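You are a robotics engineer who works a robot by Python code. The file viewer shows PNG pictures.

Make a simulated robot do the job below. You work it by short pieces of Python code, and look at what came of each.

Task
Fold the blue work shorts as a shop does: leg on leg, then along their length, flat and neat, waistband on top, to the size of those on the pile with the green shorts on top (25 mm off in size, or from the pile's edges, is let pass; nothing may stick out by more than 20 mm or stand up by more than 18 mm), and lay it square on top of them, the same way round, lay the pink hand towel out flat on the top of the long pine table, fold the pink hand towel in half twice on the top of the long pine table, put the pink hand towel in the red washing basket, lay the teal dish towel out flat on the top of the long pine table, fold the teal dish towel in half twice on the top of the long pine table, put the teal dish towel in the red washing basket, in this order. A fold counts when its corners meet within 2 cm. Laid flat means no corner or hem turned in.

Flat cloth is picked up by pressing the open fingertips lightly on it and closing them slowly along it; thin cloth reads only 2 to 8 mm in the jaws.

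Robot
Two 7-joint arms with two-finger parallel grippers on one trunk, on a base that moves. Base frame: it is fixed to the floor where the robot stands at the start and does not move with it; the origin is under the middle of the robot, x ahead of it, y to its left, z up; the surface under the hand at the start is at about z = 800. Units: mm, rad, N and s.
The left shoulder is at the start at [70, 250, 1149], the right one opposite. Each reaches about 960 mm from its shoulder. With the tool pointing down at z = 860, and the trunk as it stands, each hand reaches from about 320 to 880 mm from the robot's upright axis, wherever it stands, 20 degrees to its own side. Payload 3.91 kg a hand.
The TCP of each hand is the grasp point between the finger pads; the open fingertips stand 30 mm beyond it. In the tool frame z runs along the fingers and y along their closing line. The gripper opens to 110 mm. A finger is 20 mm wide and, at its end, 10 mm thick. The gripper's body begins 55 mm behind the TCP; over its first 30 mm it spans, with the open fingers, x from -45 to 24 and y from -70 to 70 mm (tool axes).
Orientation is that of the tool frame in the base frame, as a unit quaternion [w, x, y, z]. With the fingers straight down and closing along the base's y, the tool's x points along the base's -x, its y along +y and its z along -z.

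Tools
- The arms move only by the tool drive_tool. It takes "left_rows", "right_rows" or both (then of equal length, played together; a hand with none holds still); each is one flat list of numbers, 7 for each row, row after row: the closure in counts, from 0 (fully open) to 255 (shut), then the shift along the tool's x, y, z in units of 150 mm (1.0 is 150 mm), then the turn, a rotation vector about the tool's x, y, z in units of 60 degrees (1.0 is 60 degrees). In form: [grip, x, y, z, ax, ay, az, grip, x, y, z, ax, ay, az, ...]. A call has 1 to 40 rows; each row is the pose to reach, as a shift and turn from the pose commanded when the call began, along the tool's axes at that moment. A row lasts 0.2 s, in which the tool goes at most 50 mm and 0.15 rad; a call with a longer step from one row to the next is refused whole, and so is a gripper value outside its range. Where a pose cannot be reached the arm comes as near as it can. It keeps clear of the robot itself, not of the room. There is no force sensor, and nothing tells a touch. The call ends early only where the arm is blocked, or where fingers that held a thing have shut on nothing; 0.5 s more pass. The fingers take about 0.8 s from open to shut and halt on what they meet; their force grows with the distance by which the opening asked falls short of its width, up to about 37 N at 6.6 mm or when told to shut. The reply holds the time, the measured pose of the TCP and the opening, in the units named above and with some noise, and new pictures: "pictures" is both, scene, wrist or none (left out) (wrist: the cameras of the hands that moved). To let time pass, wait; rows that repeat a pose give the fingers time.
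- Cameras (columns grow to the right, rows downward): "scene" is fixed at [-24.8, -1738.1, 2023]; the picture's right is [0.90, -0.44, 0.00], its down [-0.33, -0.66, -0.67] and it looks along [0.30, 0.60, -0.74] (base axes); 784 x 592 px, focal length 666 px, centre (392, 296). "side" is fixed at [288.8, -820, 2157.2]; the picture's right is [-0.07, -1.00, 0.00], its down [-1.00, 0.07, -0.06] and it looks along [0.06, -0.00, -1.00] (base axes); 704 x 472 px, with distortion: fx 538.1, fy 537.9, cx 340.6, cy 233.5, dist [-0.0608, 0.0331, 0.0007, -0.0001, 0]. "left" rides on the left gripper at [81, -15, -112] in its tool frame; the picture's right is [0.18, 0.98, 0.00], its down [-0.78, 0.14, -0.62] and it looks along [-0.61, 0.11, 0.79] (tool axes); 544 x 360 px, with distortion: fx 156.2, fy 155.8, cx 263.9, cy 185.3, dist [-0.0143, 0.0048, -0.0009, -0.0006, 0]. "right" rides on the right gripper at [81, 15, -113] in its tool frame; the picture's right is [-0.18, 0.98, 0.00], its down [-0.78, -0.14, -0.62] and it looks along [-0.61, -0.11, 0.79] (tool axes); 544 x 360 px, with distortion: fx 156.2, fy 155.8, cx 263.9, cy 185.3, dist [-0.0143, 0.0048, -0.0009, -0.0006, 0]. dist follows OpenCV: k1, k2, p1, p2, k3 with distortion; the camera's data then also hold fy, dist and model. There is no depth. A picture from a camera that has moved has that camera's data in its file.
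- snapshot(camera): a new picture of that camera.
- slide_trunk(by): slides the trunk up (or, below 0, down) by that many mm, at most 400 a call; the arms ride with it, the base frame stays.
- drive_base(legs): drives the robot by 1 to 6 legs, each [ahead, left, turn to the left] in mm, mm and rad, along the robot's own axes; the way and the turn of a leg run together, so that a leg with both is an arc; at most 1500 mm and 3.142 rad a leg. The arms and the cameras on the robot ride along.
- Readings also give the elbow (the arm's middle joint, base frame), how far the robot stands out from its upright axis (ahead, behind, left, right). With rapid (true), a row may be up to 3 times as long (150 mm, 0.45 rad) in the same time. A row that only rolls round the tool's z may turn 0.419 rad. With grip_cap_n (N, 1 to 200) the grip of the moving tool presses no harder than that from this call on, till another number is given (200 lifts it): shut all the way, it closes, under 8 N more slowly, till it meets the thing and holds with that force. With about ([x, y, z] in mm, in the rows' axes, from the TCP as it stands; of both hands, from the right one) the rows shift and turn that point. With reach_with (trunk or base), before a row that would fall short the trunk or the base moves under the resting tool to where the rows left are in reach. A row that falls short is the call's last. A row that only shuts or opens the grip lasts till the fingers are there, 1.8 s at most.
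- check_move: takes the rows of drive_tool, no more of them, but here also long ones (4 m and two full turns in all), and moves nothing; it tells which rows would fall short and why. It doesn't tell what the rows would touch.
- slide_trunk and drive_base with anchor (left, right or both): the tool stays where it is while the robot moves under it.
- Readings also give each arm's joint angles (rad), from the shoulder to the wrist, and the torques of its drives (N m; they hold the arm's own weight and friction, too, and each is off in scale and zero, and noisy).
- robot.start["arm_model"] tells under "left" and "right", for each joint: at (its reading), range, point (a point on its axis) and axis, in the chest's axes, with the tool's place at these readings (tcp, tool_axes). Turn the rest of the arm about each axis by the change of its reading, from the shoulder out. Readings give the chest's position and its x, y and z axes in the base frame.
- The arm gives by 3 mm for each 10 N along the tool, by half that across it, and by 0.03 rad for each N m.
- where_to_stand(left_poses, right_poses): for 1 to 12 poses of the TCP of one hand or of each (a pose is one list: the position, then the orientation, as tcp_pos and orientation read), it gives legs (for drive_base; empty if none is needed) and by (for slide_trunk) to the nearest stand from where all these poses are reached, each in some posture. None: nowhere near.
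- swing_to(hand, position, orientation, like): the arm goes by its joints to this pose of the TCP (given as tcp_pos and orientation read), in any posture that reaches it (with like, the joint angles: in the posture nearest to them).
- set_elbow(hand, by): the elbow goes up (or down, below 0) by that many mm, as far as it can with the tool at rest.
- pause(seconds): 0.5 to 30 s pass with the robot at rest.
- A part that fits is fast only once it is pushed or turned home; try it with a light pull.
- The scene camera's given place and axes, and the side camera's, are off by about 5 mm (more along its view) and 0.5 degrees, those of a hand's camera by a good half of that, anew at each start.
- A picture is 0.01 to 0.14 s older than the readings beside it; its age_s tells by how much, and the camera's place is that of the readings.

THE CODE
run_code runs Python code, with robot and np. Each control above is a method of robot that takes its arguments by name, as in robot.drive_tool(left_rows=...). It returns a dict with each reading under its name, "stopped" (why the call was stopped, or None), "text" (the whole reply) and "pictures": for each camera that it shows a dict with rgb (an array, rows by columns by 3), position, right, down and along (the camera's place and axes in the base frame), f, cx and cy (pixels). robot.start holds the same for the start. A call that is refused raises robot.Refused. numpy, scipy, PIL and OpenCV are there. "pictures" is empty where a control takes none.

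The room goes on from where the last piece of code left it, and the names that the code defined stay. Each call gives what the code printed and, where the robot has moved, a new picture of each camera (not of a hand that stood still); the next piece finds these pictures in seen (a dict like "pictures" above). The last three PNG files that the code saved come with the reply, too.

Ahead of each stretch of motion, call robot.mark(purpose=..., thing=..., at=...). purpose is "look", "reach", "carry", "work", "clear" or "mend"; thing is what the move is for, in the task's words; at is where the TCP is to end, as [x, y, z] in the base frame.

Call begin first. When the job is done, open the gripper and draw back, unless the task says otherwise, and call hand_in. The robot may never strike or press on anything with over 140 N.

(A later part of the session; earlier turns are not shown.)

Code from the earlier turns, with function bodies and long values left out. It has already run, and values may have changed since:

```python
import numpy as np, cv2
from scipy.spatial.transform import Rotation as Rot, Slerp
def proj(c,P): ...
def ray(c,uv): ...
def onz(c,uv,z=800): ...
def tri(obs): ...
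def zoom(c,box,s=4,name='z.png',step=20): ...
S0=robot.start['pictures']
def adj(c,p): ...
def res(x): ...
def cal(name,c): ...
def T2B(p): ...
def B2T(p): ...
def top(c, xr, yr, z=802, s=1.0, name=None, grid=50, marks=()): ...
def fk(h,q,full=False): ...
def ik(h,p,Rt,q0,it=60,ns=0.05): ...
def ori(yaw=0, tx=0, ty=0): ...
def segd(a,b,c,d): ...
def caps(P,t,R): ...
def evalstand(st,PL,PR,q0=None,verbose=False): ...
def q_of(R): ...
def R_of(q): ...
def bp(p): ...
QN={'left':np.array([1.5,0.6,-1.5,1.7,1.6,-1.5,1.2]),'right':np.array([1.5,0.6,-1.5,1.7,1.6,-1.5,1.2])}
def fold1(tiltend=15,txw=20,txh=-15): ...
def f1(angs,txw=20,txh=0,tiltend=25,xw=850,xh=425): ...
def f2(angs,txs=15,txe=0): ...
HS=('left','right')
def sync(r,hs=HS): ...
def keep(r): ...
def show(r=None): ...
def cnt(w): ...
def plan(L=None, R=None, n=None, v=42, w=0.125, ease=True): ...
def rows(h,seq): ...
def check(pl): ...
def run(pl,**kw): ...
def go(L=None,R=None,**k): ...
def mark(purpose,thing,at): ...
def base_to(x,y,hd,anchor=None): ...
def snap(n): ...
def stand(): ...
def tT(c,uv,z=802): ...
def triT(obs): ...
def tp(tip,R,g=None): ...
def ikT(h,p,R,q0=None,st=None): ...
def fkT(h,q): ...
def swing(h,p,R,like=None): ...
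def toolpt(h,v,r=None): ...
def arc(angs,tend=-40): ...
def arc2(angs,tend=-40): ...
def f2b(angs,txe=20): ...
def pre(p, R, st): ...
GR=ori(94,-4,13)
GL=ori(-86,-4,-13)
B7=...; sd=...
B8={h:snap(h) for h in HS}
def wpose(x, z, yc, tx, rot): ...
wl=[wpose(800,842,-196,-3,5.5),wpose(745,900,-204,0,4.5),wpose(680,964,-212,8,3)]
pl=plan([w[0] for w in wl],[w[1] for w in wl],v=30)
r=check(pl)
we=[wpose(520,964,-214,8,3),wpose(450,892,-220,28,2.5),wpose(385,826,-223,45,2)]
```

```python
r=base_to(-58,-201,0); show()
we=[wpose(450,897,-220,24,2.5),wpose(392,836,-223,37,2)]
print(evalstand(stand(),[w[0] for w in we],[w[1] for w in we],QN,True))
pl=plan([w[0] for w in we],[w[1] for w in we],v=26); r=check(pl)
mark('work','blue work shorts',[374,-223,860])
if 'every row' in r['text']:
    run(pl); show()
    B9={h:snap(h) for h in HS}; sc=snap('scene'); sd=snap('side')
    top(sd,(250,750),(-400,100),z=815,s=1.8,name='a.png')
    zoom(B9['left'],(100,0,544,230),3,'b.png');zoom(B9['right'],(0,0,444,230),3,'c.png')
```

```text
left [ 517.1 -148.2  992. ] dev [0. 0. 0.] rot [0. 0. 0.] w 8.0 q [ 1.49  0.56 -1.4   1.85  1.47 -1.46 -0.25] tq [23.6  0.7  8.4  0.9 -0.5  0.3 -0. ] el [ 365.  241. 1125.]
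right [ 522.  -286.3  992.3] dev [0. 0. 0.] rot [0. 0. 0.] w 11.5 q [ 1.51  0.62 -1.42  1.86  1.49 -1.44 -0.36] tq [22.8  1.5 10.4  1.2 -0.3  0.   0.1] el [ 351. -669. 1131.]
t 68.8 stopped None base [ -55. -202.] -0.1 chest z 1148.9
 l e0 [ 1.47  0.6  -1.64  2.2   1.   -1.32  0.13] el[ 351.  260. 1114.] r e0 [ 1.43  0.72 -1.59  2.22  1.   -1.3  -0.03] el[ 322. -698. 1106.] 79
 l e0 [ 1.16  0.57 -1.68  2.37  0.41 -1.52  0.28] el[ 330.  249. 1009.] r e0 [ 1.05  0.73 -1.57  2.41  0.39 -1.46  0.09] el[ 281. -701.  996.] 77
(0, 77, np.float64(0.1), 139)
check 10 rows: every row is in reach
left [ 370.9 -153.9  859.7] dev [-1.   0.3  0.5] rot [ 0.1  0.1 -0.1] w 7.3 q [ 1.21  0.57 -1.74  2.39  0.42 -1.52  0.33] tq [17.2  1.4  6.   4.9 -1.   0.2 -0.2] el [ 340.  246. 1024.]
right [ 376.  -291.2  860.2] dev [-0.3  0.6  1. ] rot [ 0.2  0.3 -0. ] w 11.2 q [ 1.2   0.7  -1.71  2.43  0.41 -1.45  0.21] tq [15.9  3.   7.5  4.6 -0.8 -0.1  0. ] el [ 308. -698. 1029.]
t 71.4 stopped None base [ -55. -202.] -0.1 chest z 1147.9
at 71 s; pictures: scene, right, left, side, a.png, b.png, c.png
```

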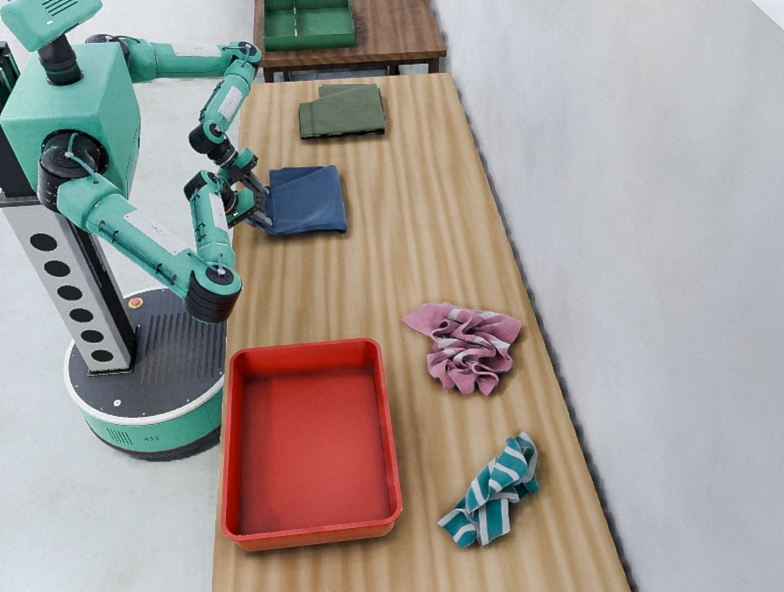

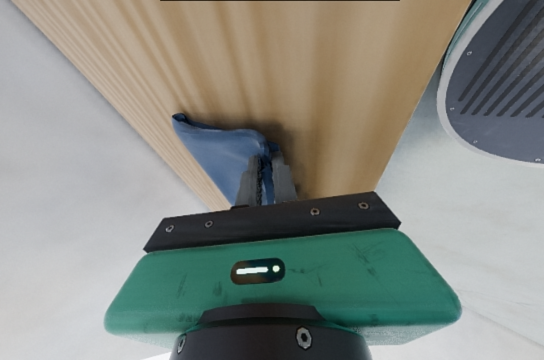

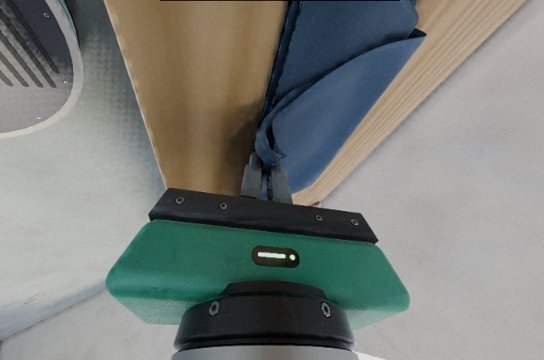

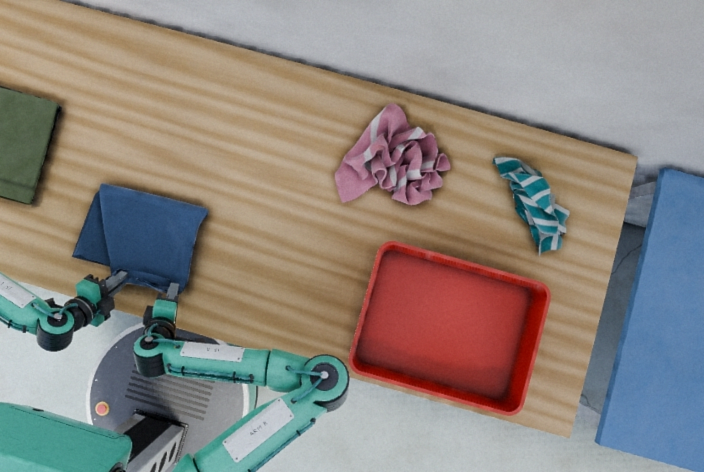

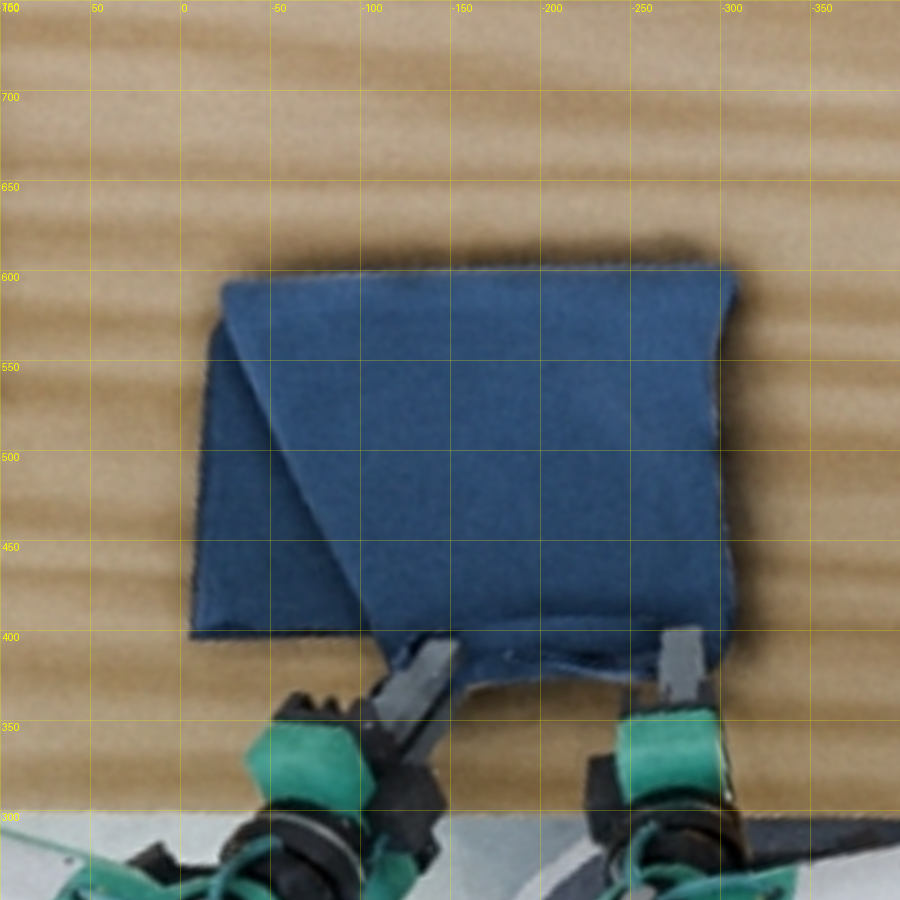

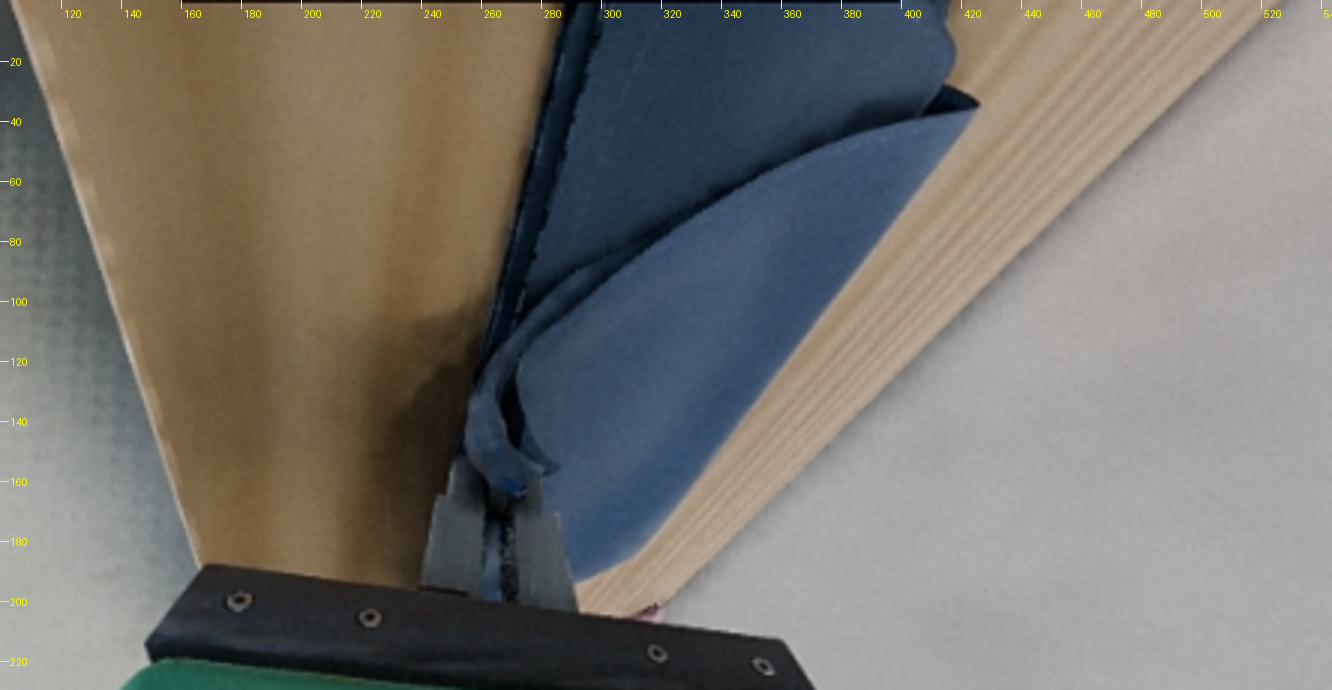

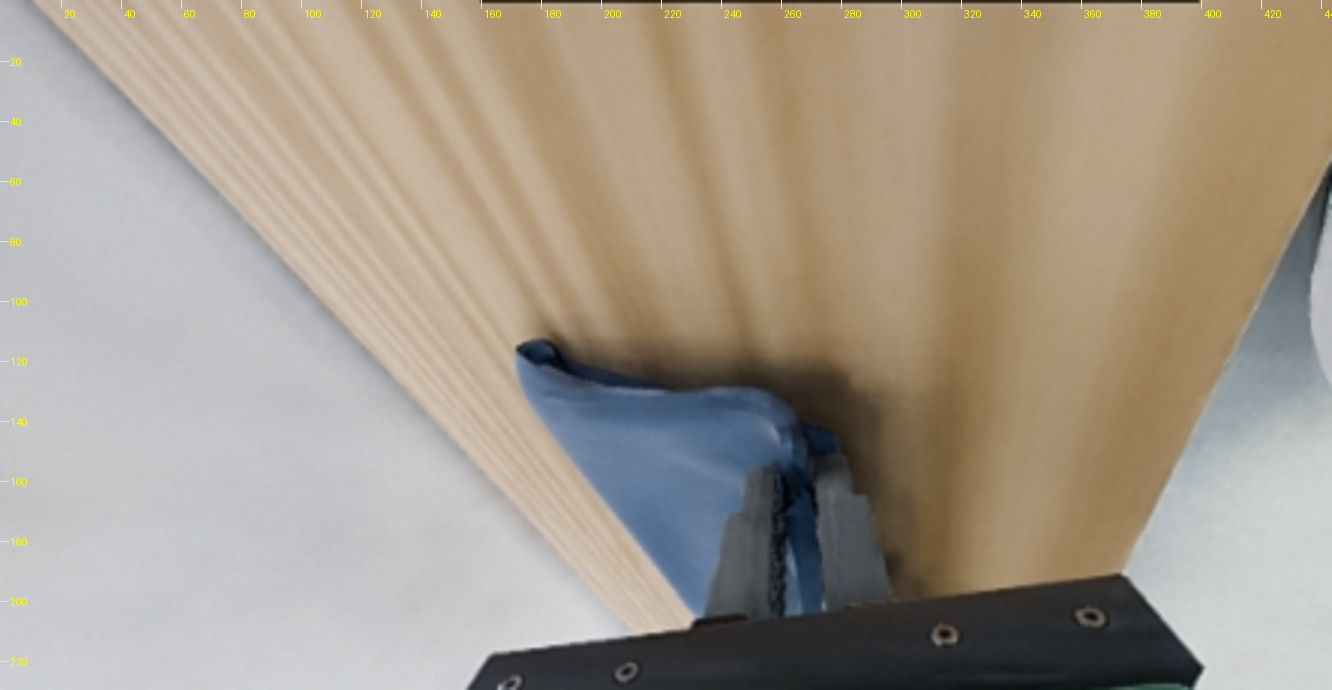

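```python
w1=wpose(384,821,-221,34,2); w2=wpose(378,820,-221,30,2)
go(L=[w1[0],(w2[0][0],w2[0][1],34)],R=[w1[1],(w2[1][0],w2[1][1],36)],n=[2,4]); show()
B10={h:snap(h) for h in HS}; sc=snap('scene'); sd=snap('side')
top(sd,(250,750),(-400,100),z=815,s=1.8,name='a.png')
zoom(B10['left'],(190,80,350,220),6,'b.png',10)
zoom(B10['right'],(190,80,350,220),6,'c.png',10)
```

```text
left [ 360.  -151.7  845.3] dev [-0.9  0.4  0.1] rot [-0.2 -0.1  0.1] w 33.9 q [ 1.2   0.59 -1.72  2.38  0.53 -1.47  0.3 ] tq [16.9  1.9  5.8  4.7 -1.   0.4 -0.1] el [ 334.  252. 1020.]
right [ 365.1 -289.7  845.5] dev [-0.2  0.2  0.3] rot [ 0.2  0.1 -0.3] w 35.3 q [ 1.18  0.7  -1.7   2.41  0.53 -1.41  0.19] tq [16.5  2.3  7.6  4.7 -0.8  0.   0. ] el [ 307. -699. 1026.]
t 73.0 stopped None base [ -55. -202.] -0.1 chest z 1147.9
at 73 s; pictures: scene, right, left, side, a.png, b.png, c.png
```

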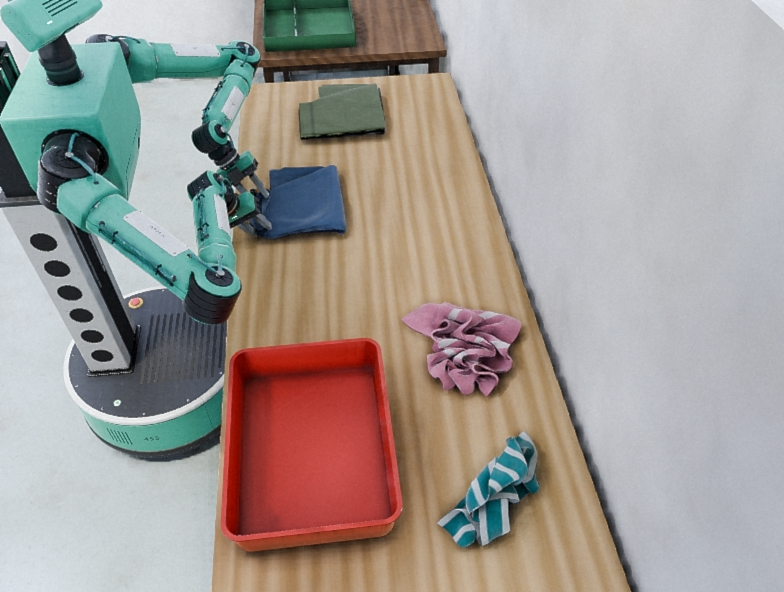

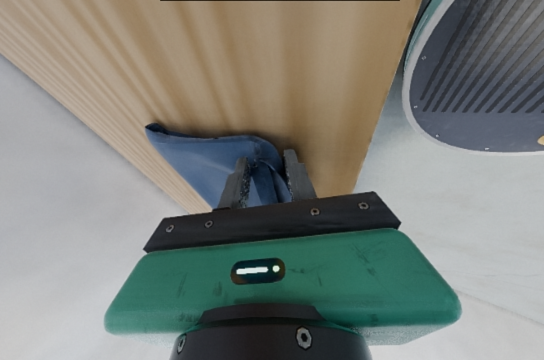

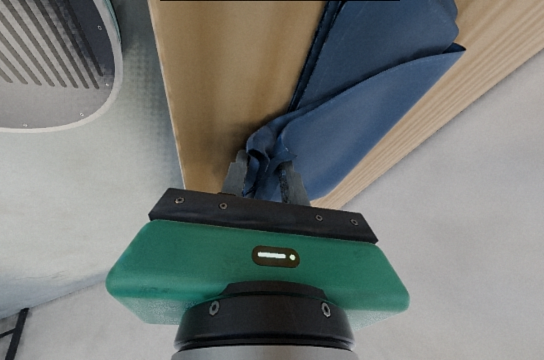

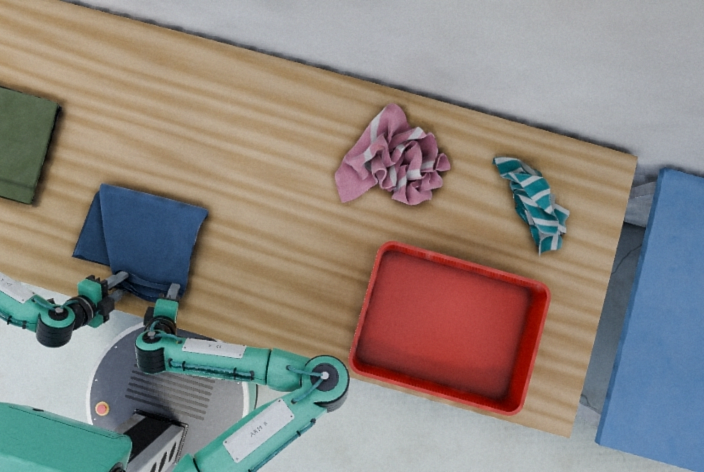

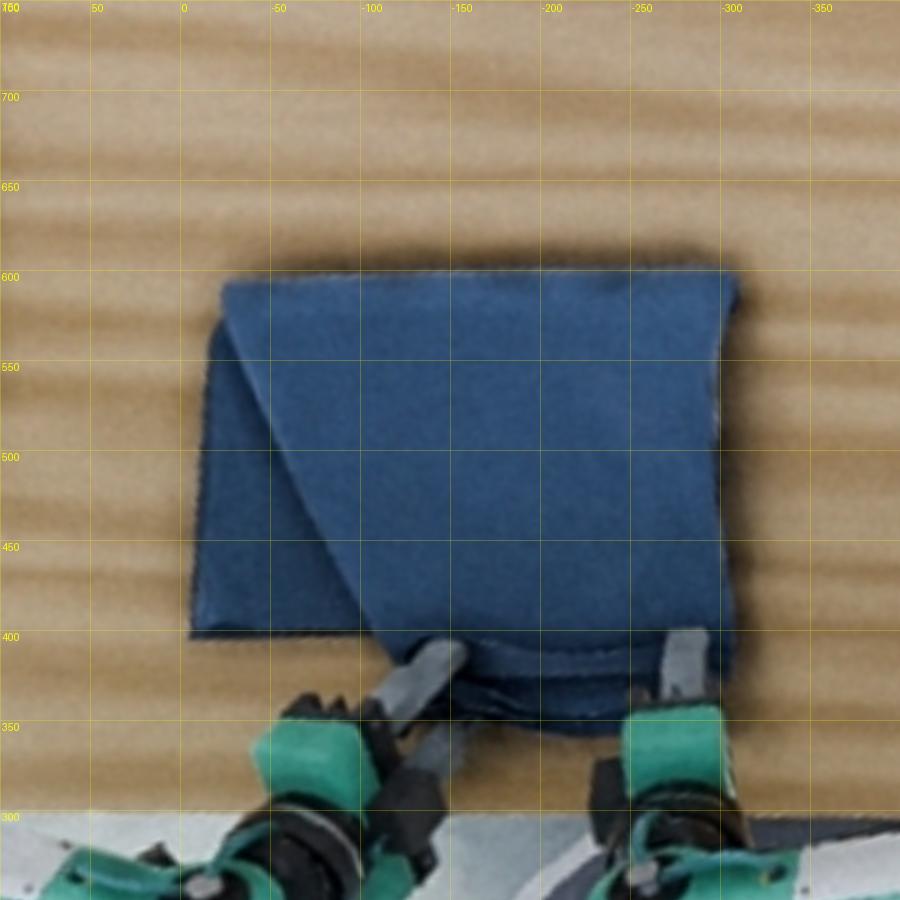

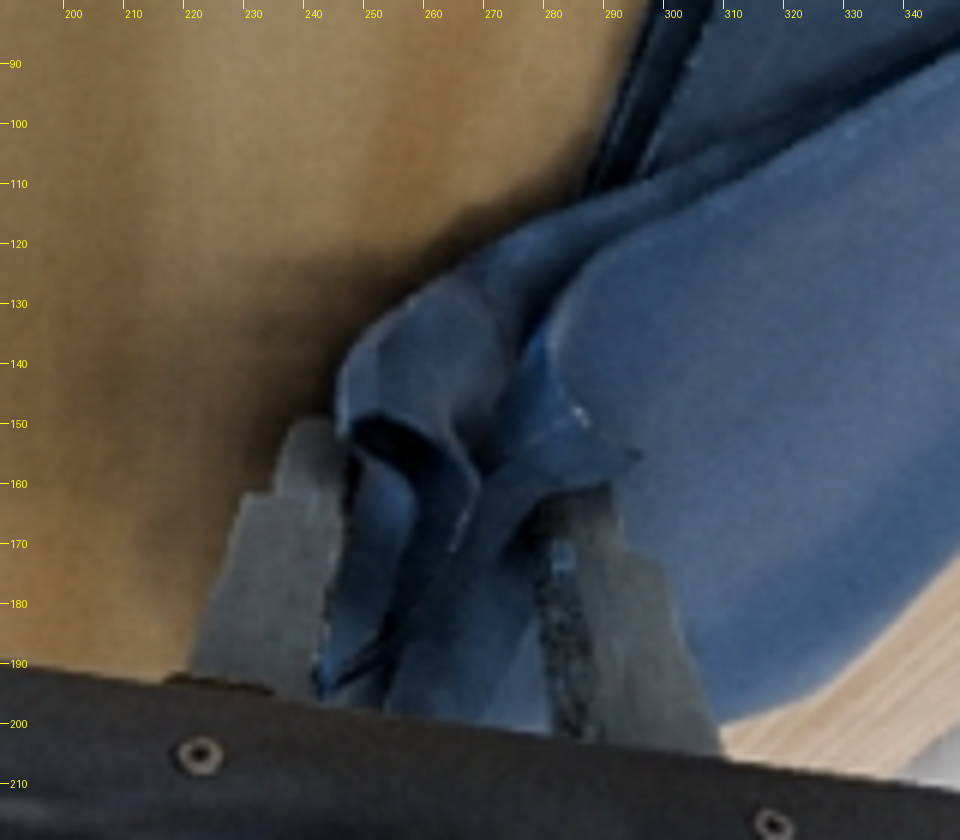

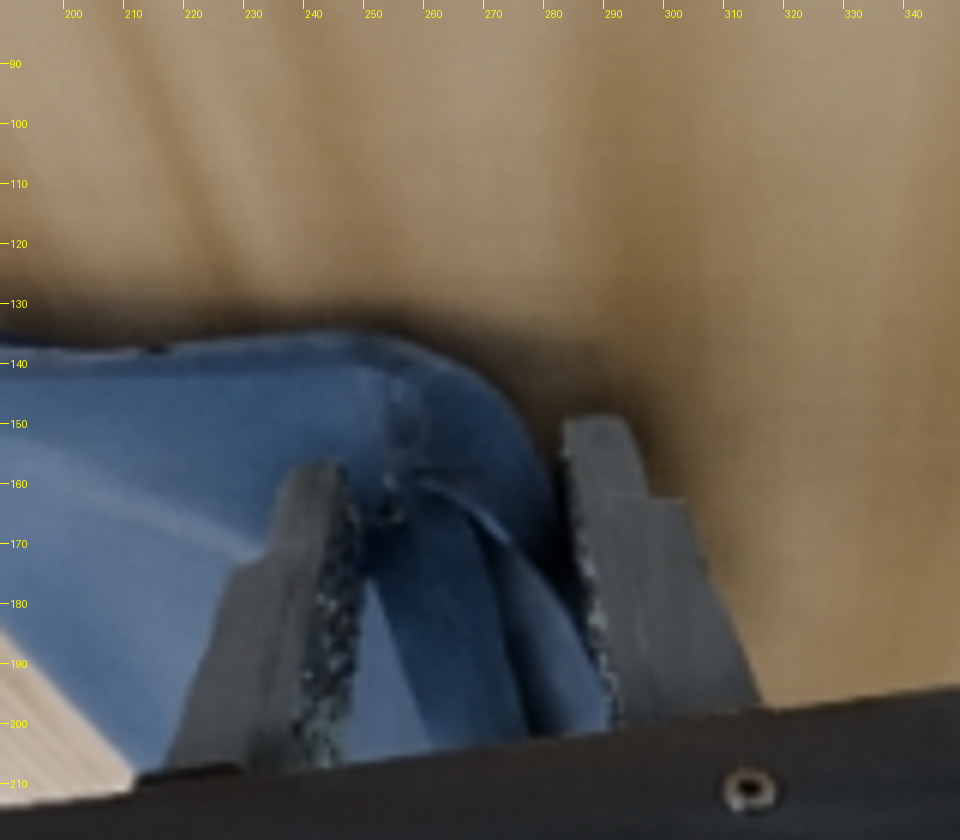

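```python
mark('clear','blue work shorts',[320,-221,900])
ws=[wpose(356,815,-221,22,2),wpose(322,815,-221,16,2),wpose(322,840,-221,12,2),wpose(345,885,-221,5,2)]
pl=plan([w[0] for w in ws],[w[1] for w in ws],n=[3,4,2,3]); r=check(pl)
if 'every row' in r['text']:
    run(pl); show()
    B11={h:snap(h) for h in HS}; sc=snap('scene'); sd=snap('side')
    zoom(sc,(220,140,370,260),7,'a.png',10)
    zoom(B11['left'],(190,0,450,220),4,'b.png',10)
    zoom(B11['right'],(90,0,350,220),4,'c.png',10)
```

```text
check 12 rows: every row is in reach
left [ 340.  -151.5  913.6] dev [-0.2  0.3 -0.5] rot [ 0.1 -0.1 -0.2] w 33.9 q [ 1.33  0.61 -1.49  2.32  1.26 -1.45  0.15] tq [17.6  1.3  6.6  2.4 -0.6  0.6 -0.1] el [ 345.  259. 1070.]
right [ 344.7 -289.9  913.3] dev [ 0.1  0.3 -0.8] rot [ 0.1 -0.   0.1] w 35.3 q [ 1.35  0.72 -1.5   2.35  1.29 -1.4   0.02] tq [17.2  2.2  7.7  2.4 -0.4  0.2  0.1] el [ 320. -702. 1081.]
t 76.5 stopped None base [ -55. -202.] -0.1 chest z 1149.1
at 77 s; pictures: scene, right, left, side, a.png, b.png, c.png
```

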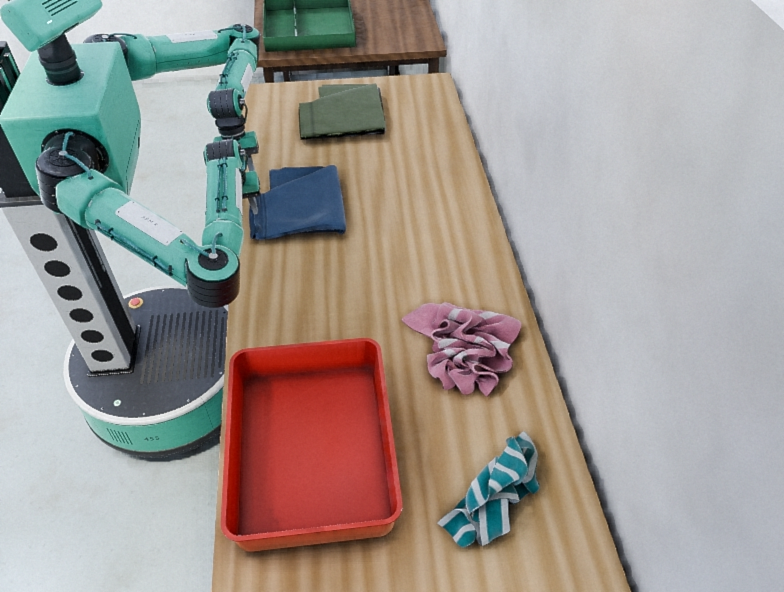

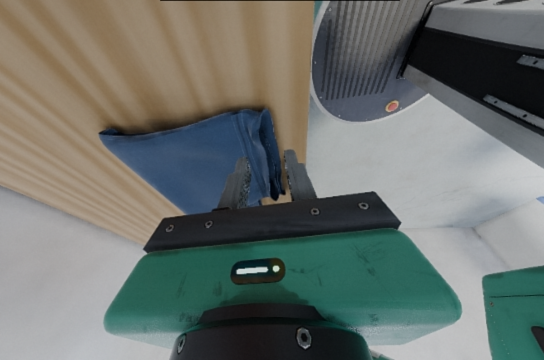

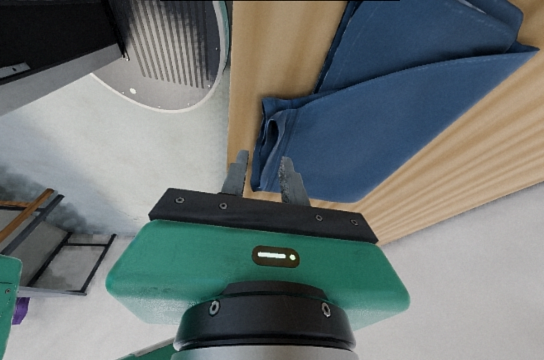

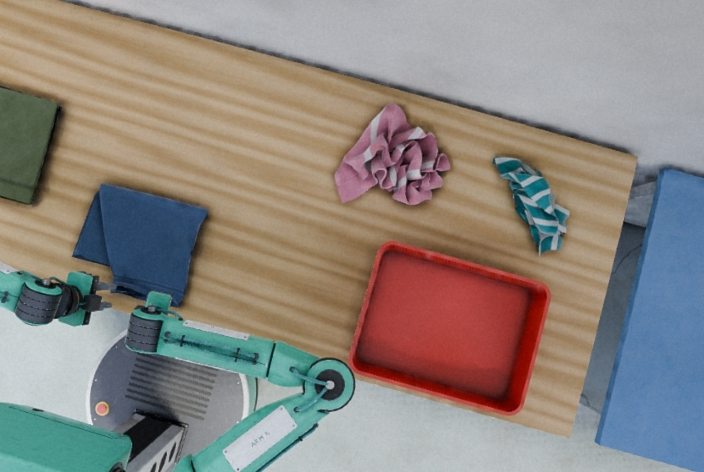

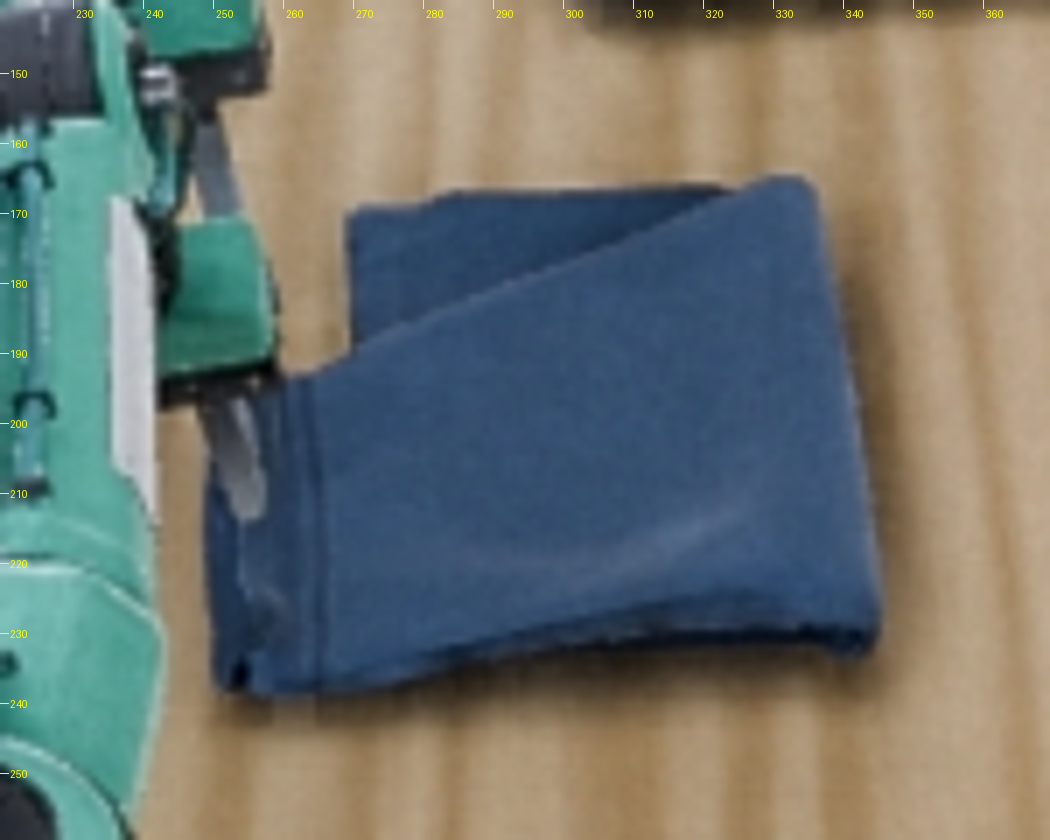

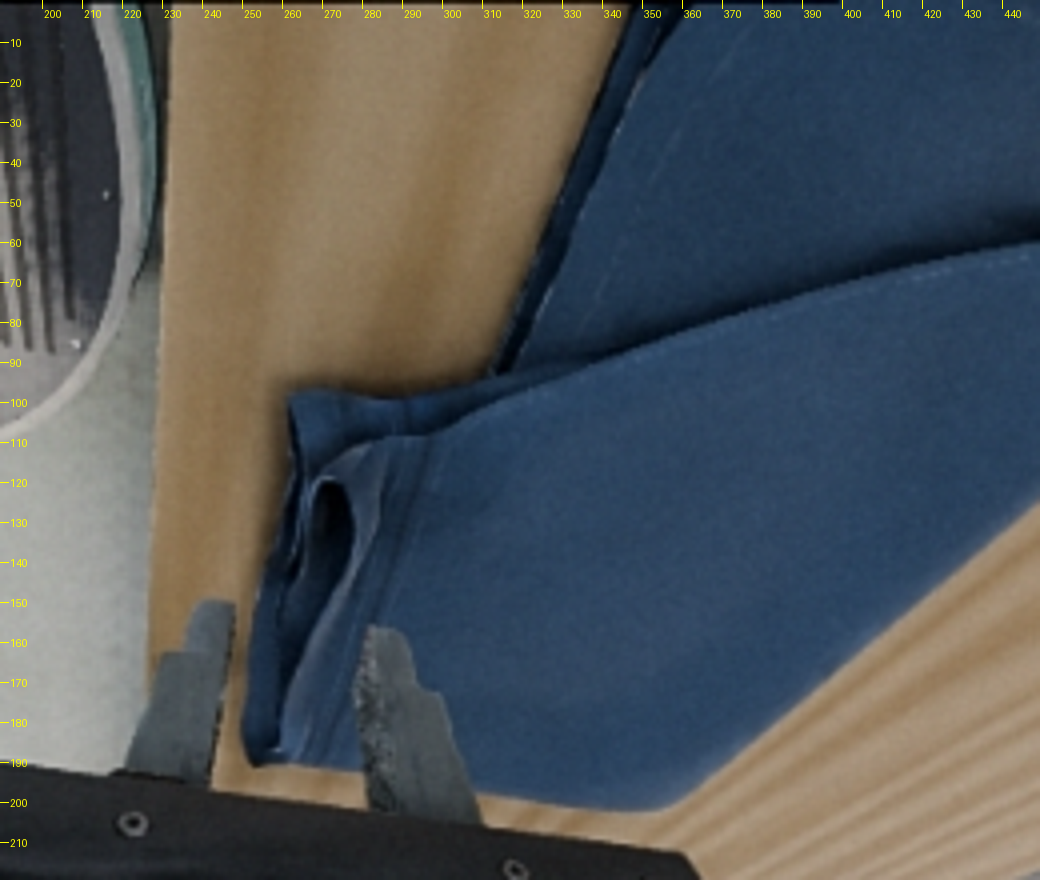

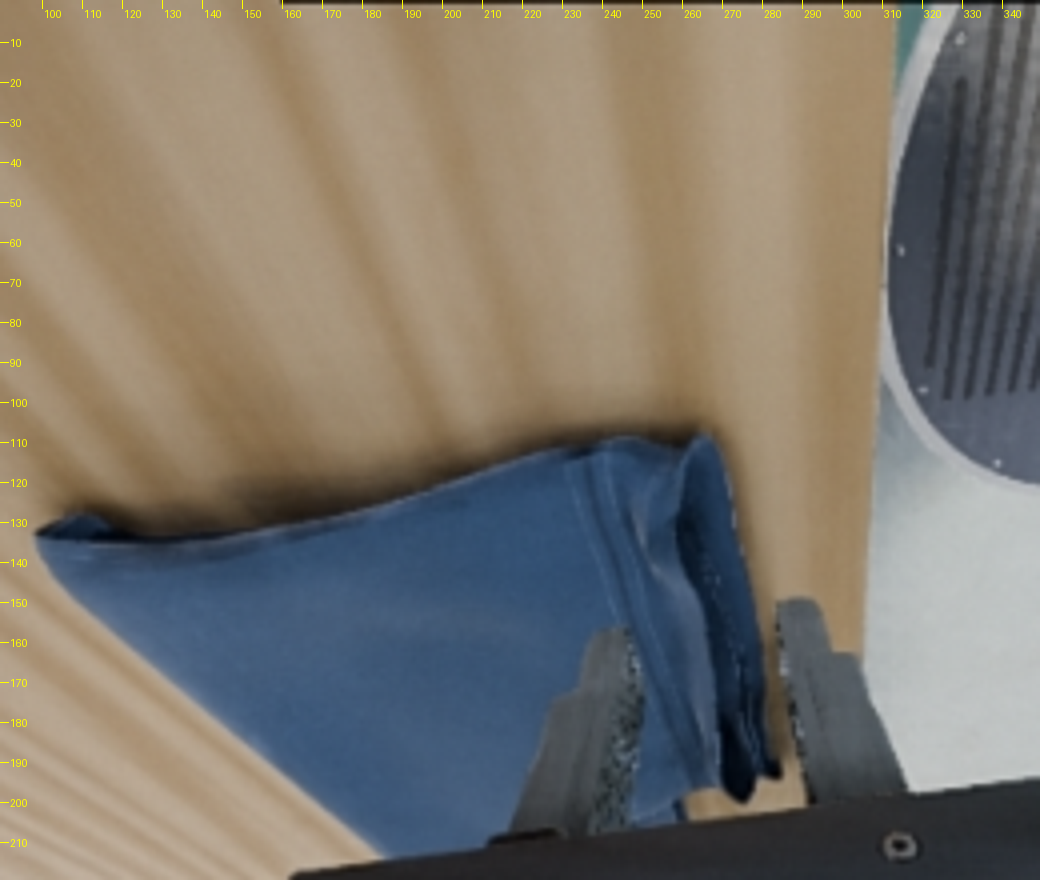

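```python
print('top L corner',triT([(B11['left'],(271.5,119)),(B11['right'],(273,199.5))]))
print('low L corner',triT([(B11['left'],(261.7,97.5)),(B11['right'],(283.5,192.5))]))
print('R corner',triT([(B11['left'],(253,190.5)),(B11['right'],(265,108.5)),(sc,(250.3,237.5))]))
print('top edge R',triT([(B11['left'],(259.5,180)),(B11['right'],(261,145))]))
print('far R corner',triT([(B11['right'],(98,133)),(sc,(344.5,229)),(sd,(207.5,209))]))
top(sd,(250,750),(-400,100),z=815,s=1.8,name='a.png')
zoom(sd,(60,170,230,320),6,'b.png',10)
zoom(B11['left'],(380,0,544,120),6,'c.png',10)
```

```text
top L corner (array([ 352.3, -135.4,  832.5]), [array([3. , 0.8]), array([ 1.8, -0.4])])
low L corner (array([ 335.5, -123.4,  808.9]), [array([-0.2, -0. ]), array([-0.1,  0. ])])
R corner (array([ 348.9, -304.3,  810.8]), [array([-1.9, -0.2]), array([-1.8,  0.6]), array([ 0.6, -0. ])])
top edge R (array([ 358.5, -258.4,  820.2]), [array([0.4, 0.1]), array([ 0.5, -0.1])])
far R corner (array([ 599.8, -304.6,  812.6]), [array([-1. , -0.4]), array([0.2, 0.3]), array([-0.7,  0.2])])
at 77 s; pictures: a.png, b.png, c.png
```

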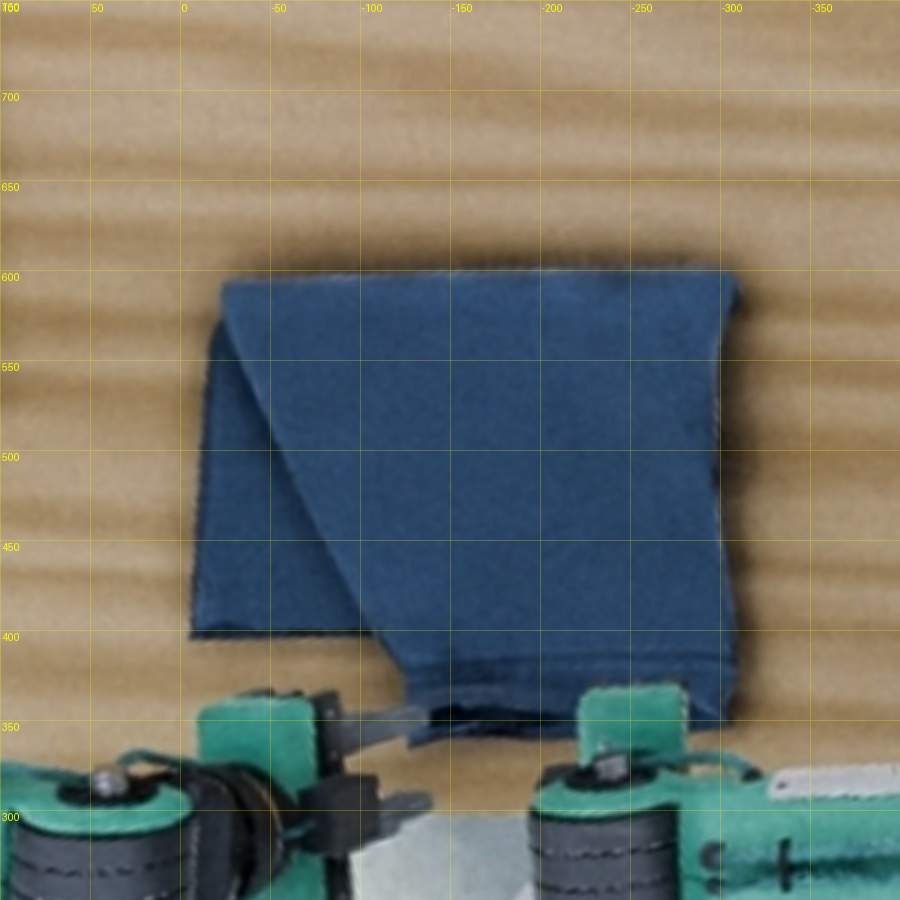

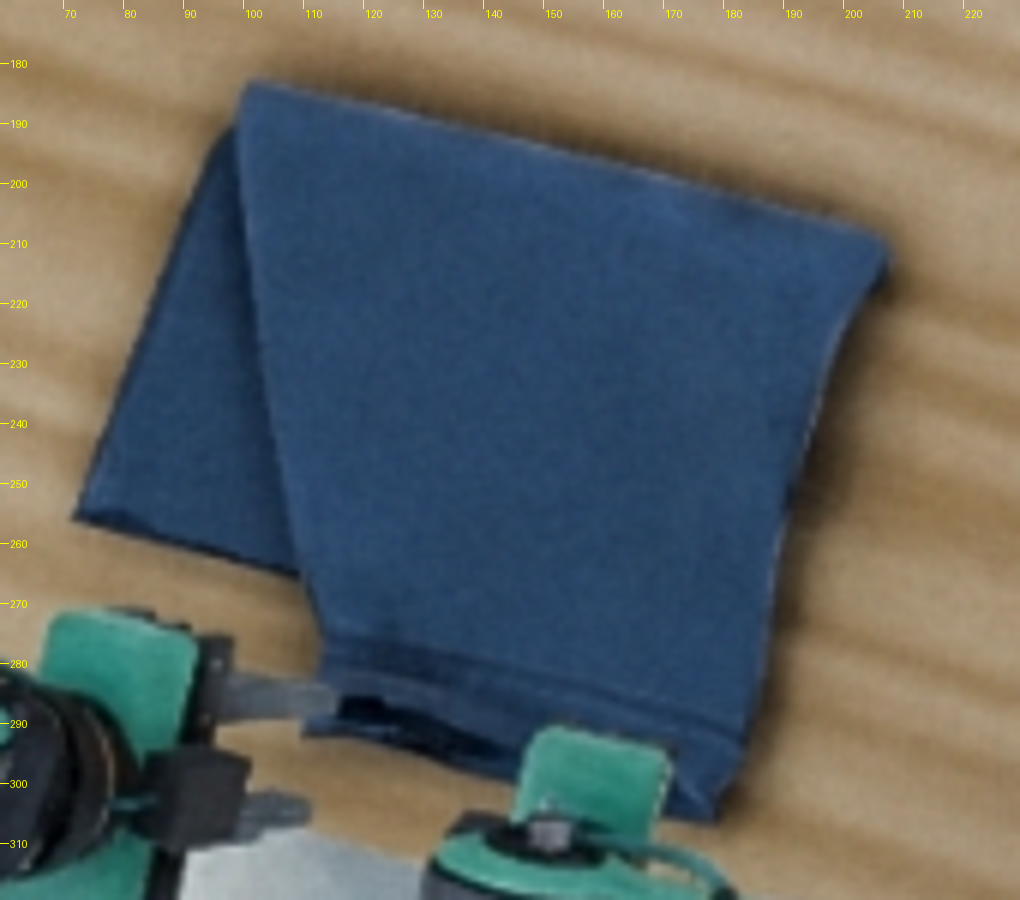

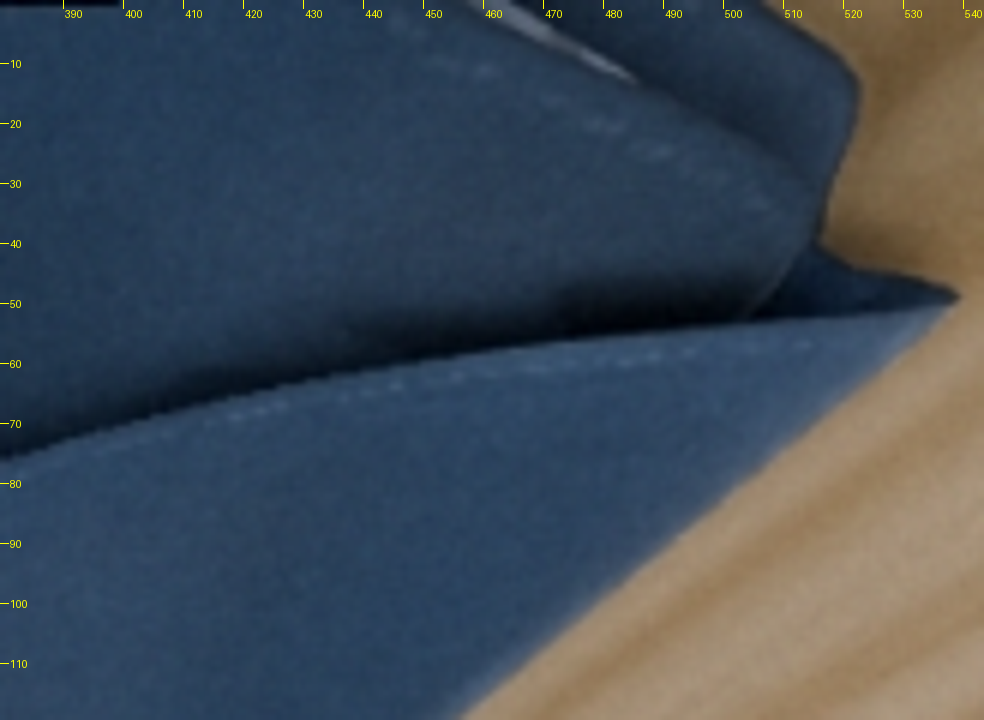

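```python
def Rz(d): return Rot.from_rotvec([0,0,np.radians(d)]).as_matrix()
def sori(h,tx,yw,rot=0):
    return Rz(rot+(yw if h=='left' else -yw))@ori(-90 if h=='left' else 90,tx,0)
for tx,yw in[(-60,0),(-60,15),(-60,25),(-52,12)]:
    L=[tp([590,-65,835],sori('left',tx,yw,2))];R=[tp([597,-268,835],sori('right',tx,yw,2))]
    for st in[(-55,-202,0,1149),(20,-166,0,1149),(70,-166,0,1149),(70,-166,0,1230),(110,-166,0,1230),(110,-166,0,1300)]:
        print(tx,yw,st,evalstand(st,L,R,QN))
for tx,yw in[(-45,15),(-35,15)]:
    L=[tp([500,378,1085],sori('left',0,yw)),tp([630,378,965],sori('left',tx/2,yw)),tp([740,378,845],sori('left',tx,yw))];R=[tp([500,175,1085],sori('right',0,yw)),tp([630,175,965],sori('right',tx/2,yw)),tp([740,175,845],sori('right',tx,yw))]
    for st in[(70,275,0,1149),(70,275,0,1230),(110,190,6,1149),(110,190,6,1230),(110,190,0,1230),(130,170,8,1230)]:
        print(tx,yw,st,evalstand(st,L,R,QN))
zoom(S0['left'],(330,0,544,260),4,'a.png')
```

```text
-60 0 (-55, -202, 0, 1149) (109, 98, np.float64(0.02), 270)
-60 0 (20, -166, 0, 1149) (53, 98, np.float64(0.02), 301)
-60 0 (70, -166, 0, 1149) (8, 103, np.float64(0.02), 320)
-60 0 (70, -166, 0, 1230) (7, 103, np.float64(0.02), 297)
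-60 0 (110, -166, 0, 1230) (0, 103, np.float64(0.07), 308)
-60 0 (110, -166, 0, 1300) (0, 103, np.float64(0.07), 280)
-60 15 (-55, -202, 0, 1149) (93, 143, np.float64(0.02), 274)
-60 15 (20, -166, 0, 1149) (17, 154, np.float64(0.02), 313)
-60 15 (70, -166, 0, 1149) (0, 158, np.float64(0.07), 327)
-60 15 (70, -166, 0, 1230) (0, 158, np.float64(0.08), 304)
-60 15 (110, -166, 0, 1230) (0, 158, np.float64(0.16), 314)
-60 15 (110, -166, 0, 1300) (0, 158, np.float64(0.16), 287)
-60 25 (-55, -202, 0, 1149) (79, 172, np.float64(0.02), 277)
-60 25 (20, -166, 0, 1149) (0, 186, np.float64(0.04), 317)
-60 25 (70, -166, 0, 1149) (0, 186, np.float64(0.15), 331)
-60 25 (70, -166, 0, 1230) (0, 186, np.float64(0.16), 308)
-60 25 (110, -166, 0, 1230) (0, 186, np.float64(0.23), 317)
-60 25 (110, -166, 0, 1300) (0, 186, np.float64(0.24), 292)
-52 12 (-55, -202, 0, 1149) (72, 136, np.float64(0.02), 273)
-52 12 (20, -166, 0, 1149) (0, 146, np.float64(0.05), 320)
-52 12 (70, -166, 0, 1149) (0, 146, np.float64(0.15), 334)
-52 12 (70, -166, 0, 1230) (0, 146, np.float64(0.17), 314)
-52 12 (110, -166, 0, 1230) (0, 146, np.float64(0.24), 323)
-52 12 (110, -166, 0, 1300) (0, 146, np.float64(0.26), 299)
-45 15 (70, 275, 0, 1149) (38, 102, np.float64(0.02), 212)
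-45 15 (70, 275, 0, 1230) (33, 102, np.float64(0.05), 212)
-45 15 (110, 190, 6, 1149) (13, 102, np.float64(0.02), 170)
-45 15 (110, 190, 6, 1230) (22, 102, np.float64(0.02), 170)
-45 15 (110, 190, 0, 1230) (14, 102, np.float64(0.02), 172)
-45 15 (130, 170, 8, 1230) (0, 102, np.float64(0.02), 152)
-35 15 (70, 275, 0, 1149) (0, 102, np.float64(0.15), 212)
-35 15 (70, 275, 0, 1230) (0, 102, np.float64(0.18), 212)
-35 15 (110, 190, 6, 1149) (0, 102, np.float64(0.17), 170)
-35 15 (110, 190, 6, 1230) (0, 102, np.float64(0.21), 170)
-35 15 (110, 190, 0, 1230) (0, 102, np.float64(0.17), 172)
-35 15 (130, 170, 8, 1230) (0, 102, np.float64(0.21), 152)
at 77 s; pictures: a.png
```

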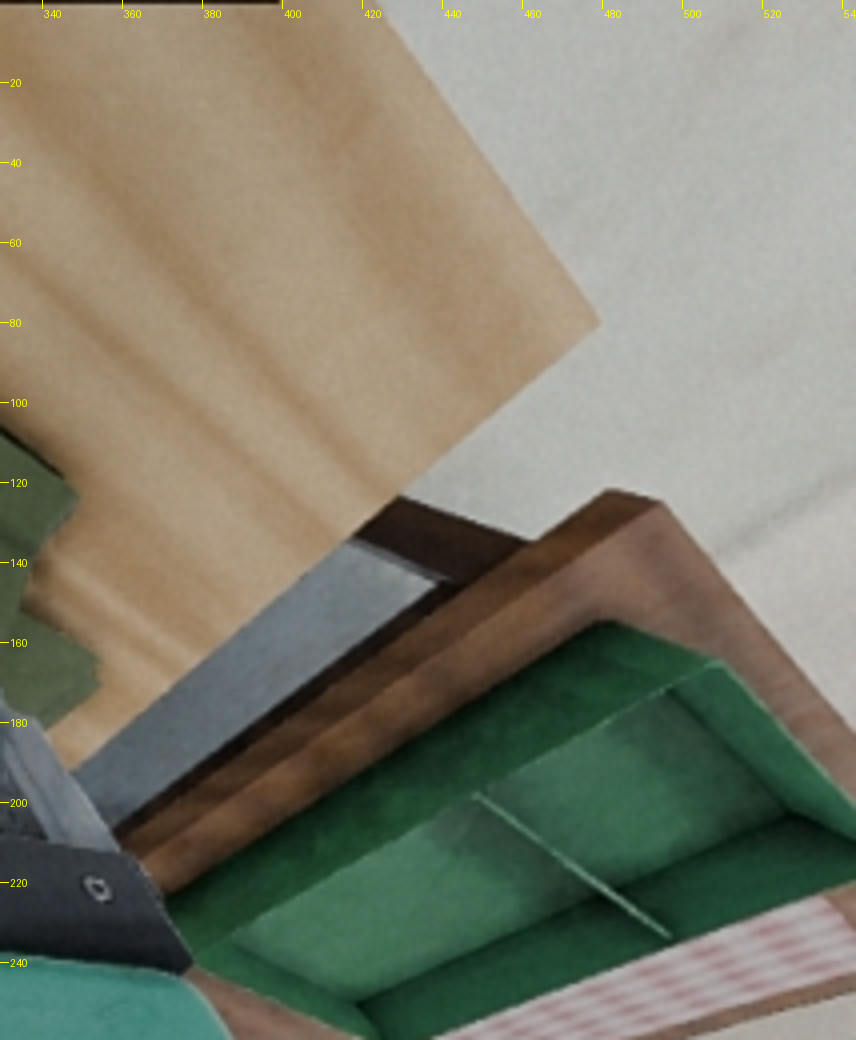

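```python
def scoop(h,x,y,z,w,tx=-58,yw=14,rot=2,g=None):
    # (x,y): lower pad edge ; z: lowest corner of the lower finger
    R=sori(h,tx,yw,rot); u=R[:,1]*(-1 if R[2,1]>0 else 1)
    e=np.array([x,y,z-10*u[2]]); return tp(e-u*w/2,R,w if g is None else g)
mark('reach','blue work shorts',[625,-60,843])
base_to(112,-166,0); show()
La=[tp([575,-85,890],sori('left',-25,7,2),44),scoop('left',618,-56,825,44,-54),scoop('left',614,-58,798,44)]
Ra=[tp([580,-260,890],sori('right',-25,7,2),44),scoop('right',624,-274,825,44,-54),scoop('right',620,-272,798,44)]
pl=plan(La,Ra,n=[5,5,3]); r=check(pl)
if 'every row' in r['text']:
    run(pl); show()
    B12={h:snap(h) for h in HS}; sc=snap('scene'); sd=snap('side')
    zoom(B12['left'],(150,60,400,220),4,'a.png',10)
    zoom(B12['right'],(150,60,400,220),4,'b.png',10)
```

```text
left [ 506.5 -116.1  913.8] dev [0. 0. 0.] rot [0. 0. 0.] w 33.9 q [ 1.33  0.61 -1.49  2.32  1.27 -1.45  0.15] tq [18.   1.6  6.7  2.2 -0.6  0.5 -0.1] el [ 513.  295. 1070.]
right [ 511.2 -254.4  913.4] dev [0. 0. 0.] rot [0. 0. 0.] w 35.3 q [ 1.35  0.72 -1.5   2.35  1.29 -1.4   0.02] tq [17.9  2.1  8.3  2.8 -0.4  0.2  0.1] el [ 488. -668. 1081.]
t 78.7 stopped None base [ 112. -167.] -0.3 chest z 1149.2
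check 13 rows: every row is in reach
left [627.9 -53.7 842.5] dev [0.6 0.5 1.5] rot [-0.1 -0.2  0.1] w 44.4 q [ 1.17  0.48 -1.44  1.31  2.16 -1.86 -0.39] tq [22.7  1.5  5.5  2.8 -0.2  0.1 -0.1] el [ 519.  248. 1009.]
right [ 633.6 -274.7  841.8] dev [0.1 0.1 0.8] rot [ 0.1 -0.2  0. ] w 42.3 q [ 1.25  0.43 -1.57  1.25  2.21 -1.86 -0.48] tq [24.6  1.2  8.3  2.6  0.7 -0.4  0. ] el [ 535. -566. 1030.]
t 81.6 stopped None base [ 112. -168.] -0.3 chest z 1148.2
at 82 s; pictures: scene, right, left, side, a.png, b.png
```

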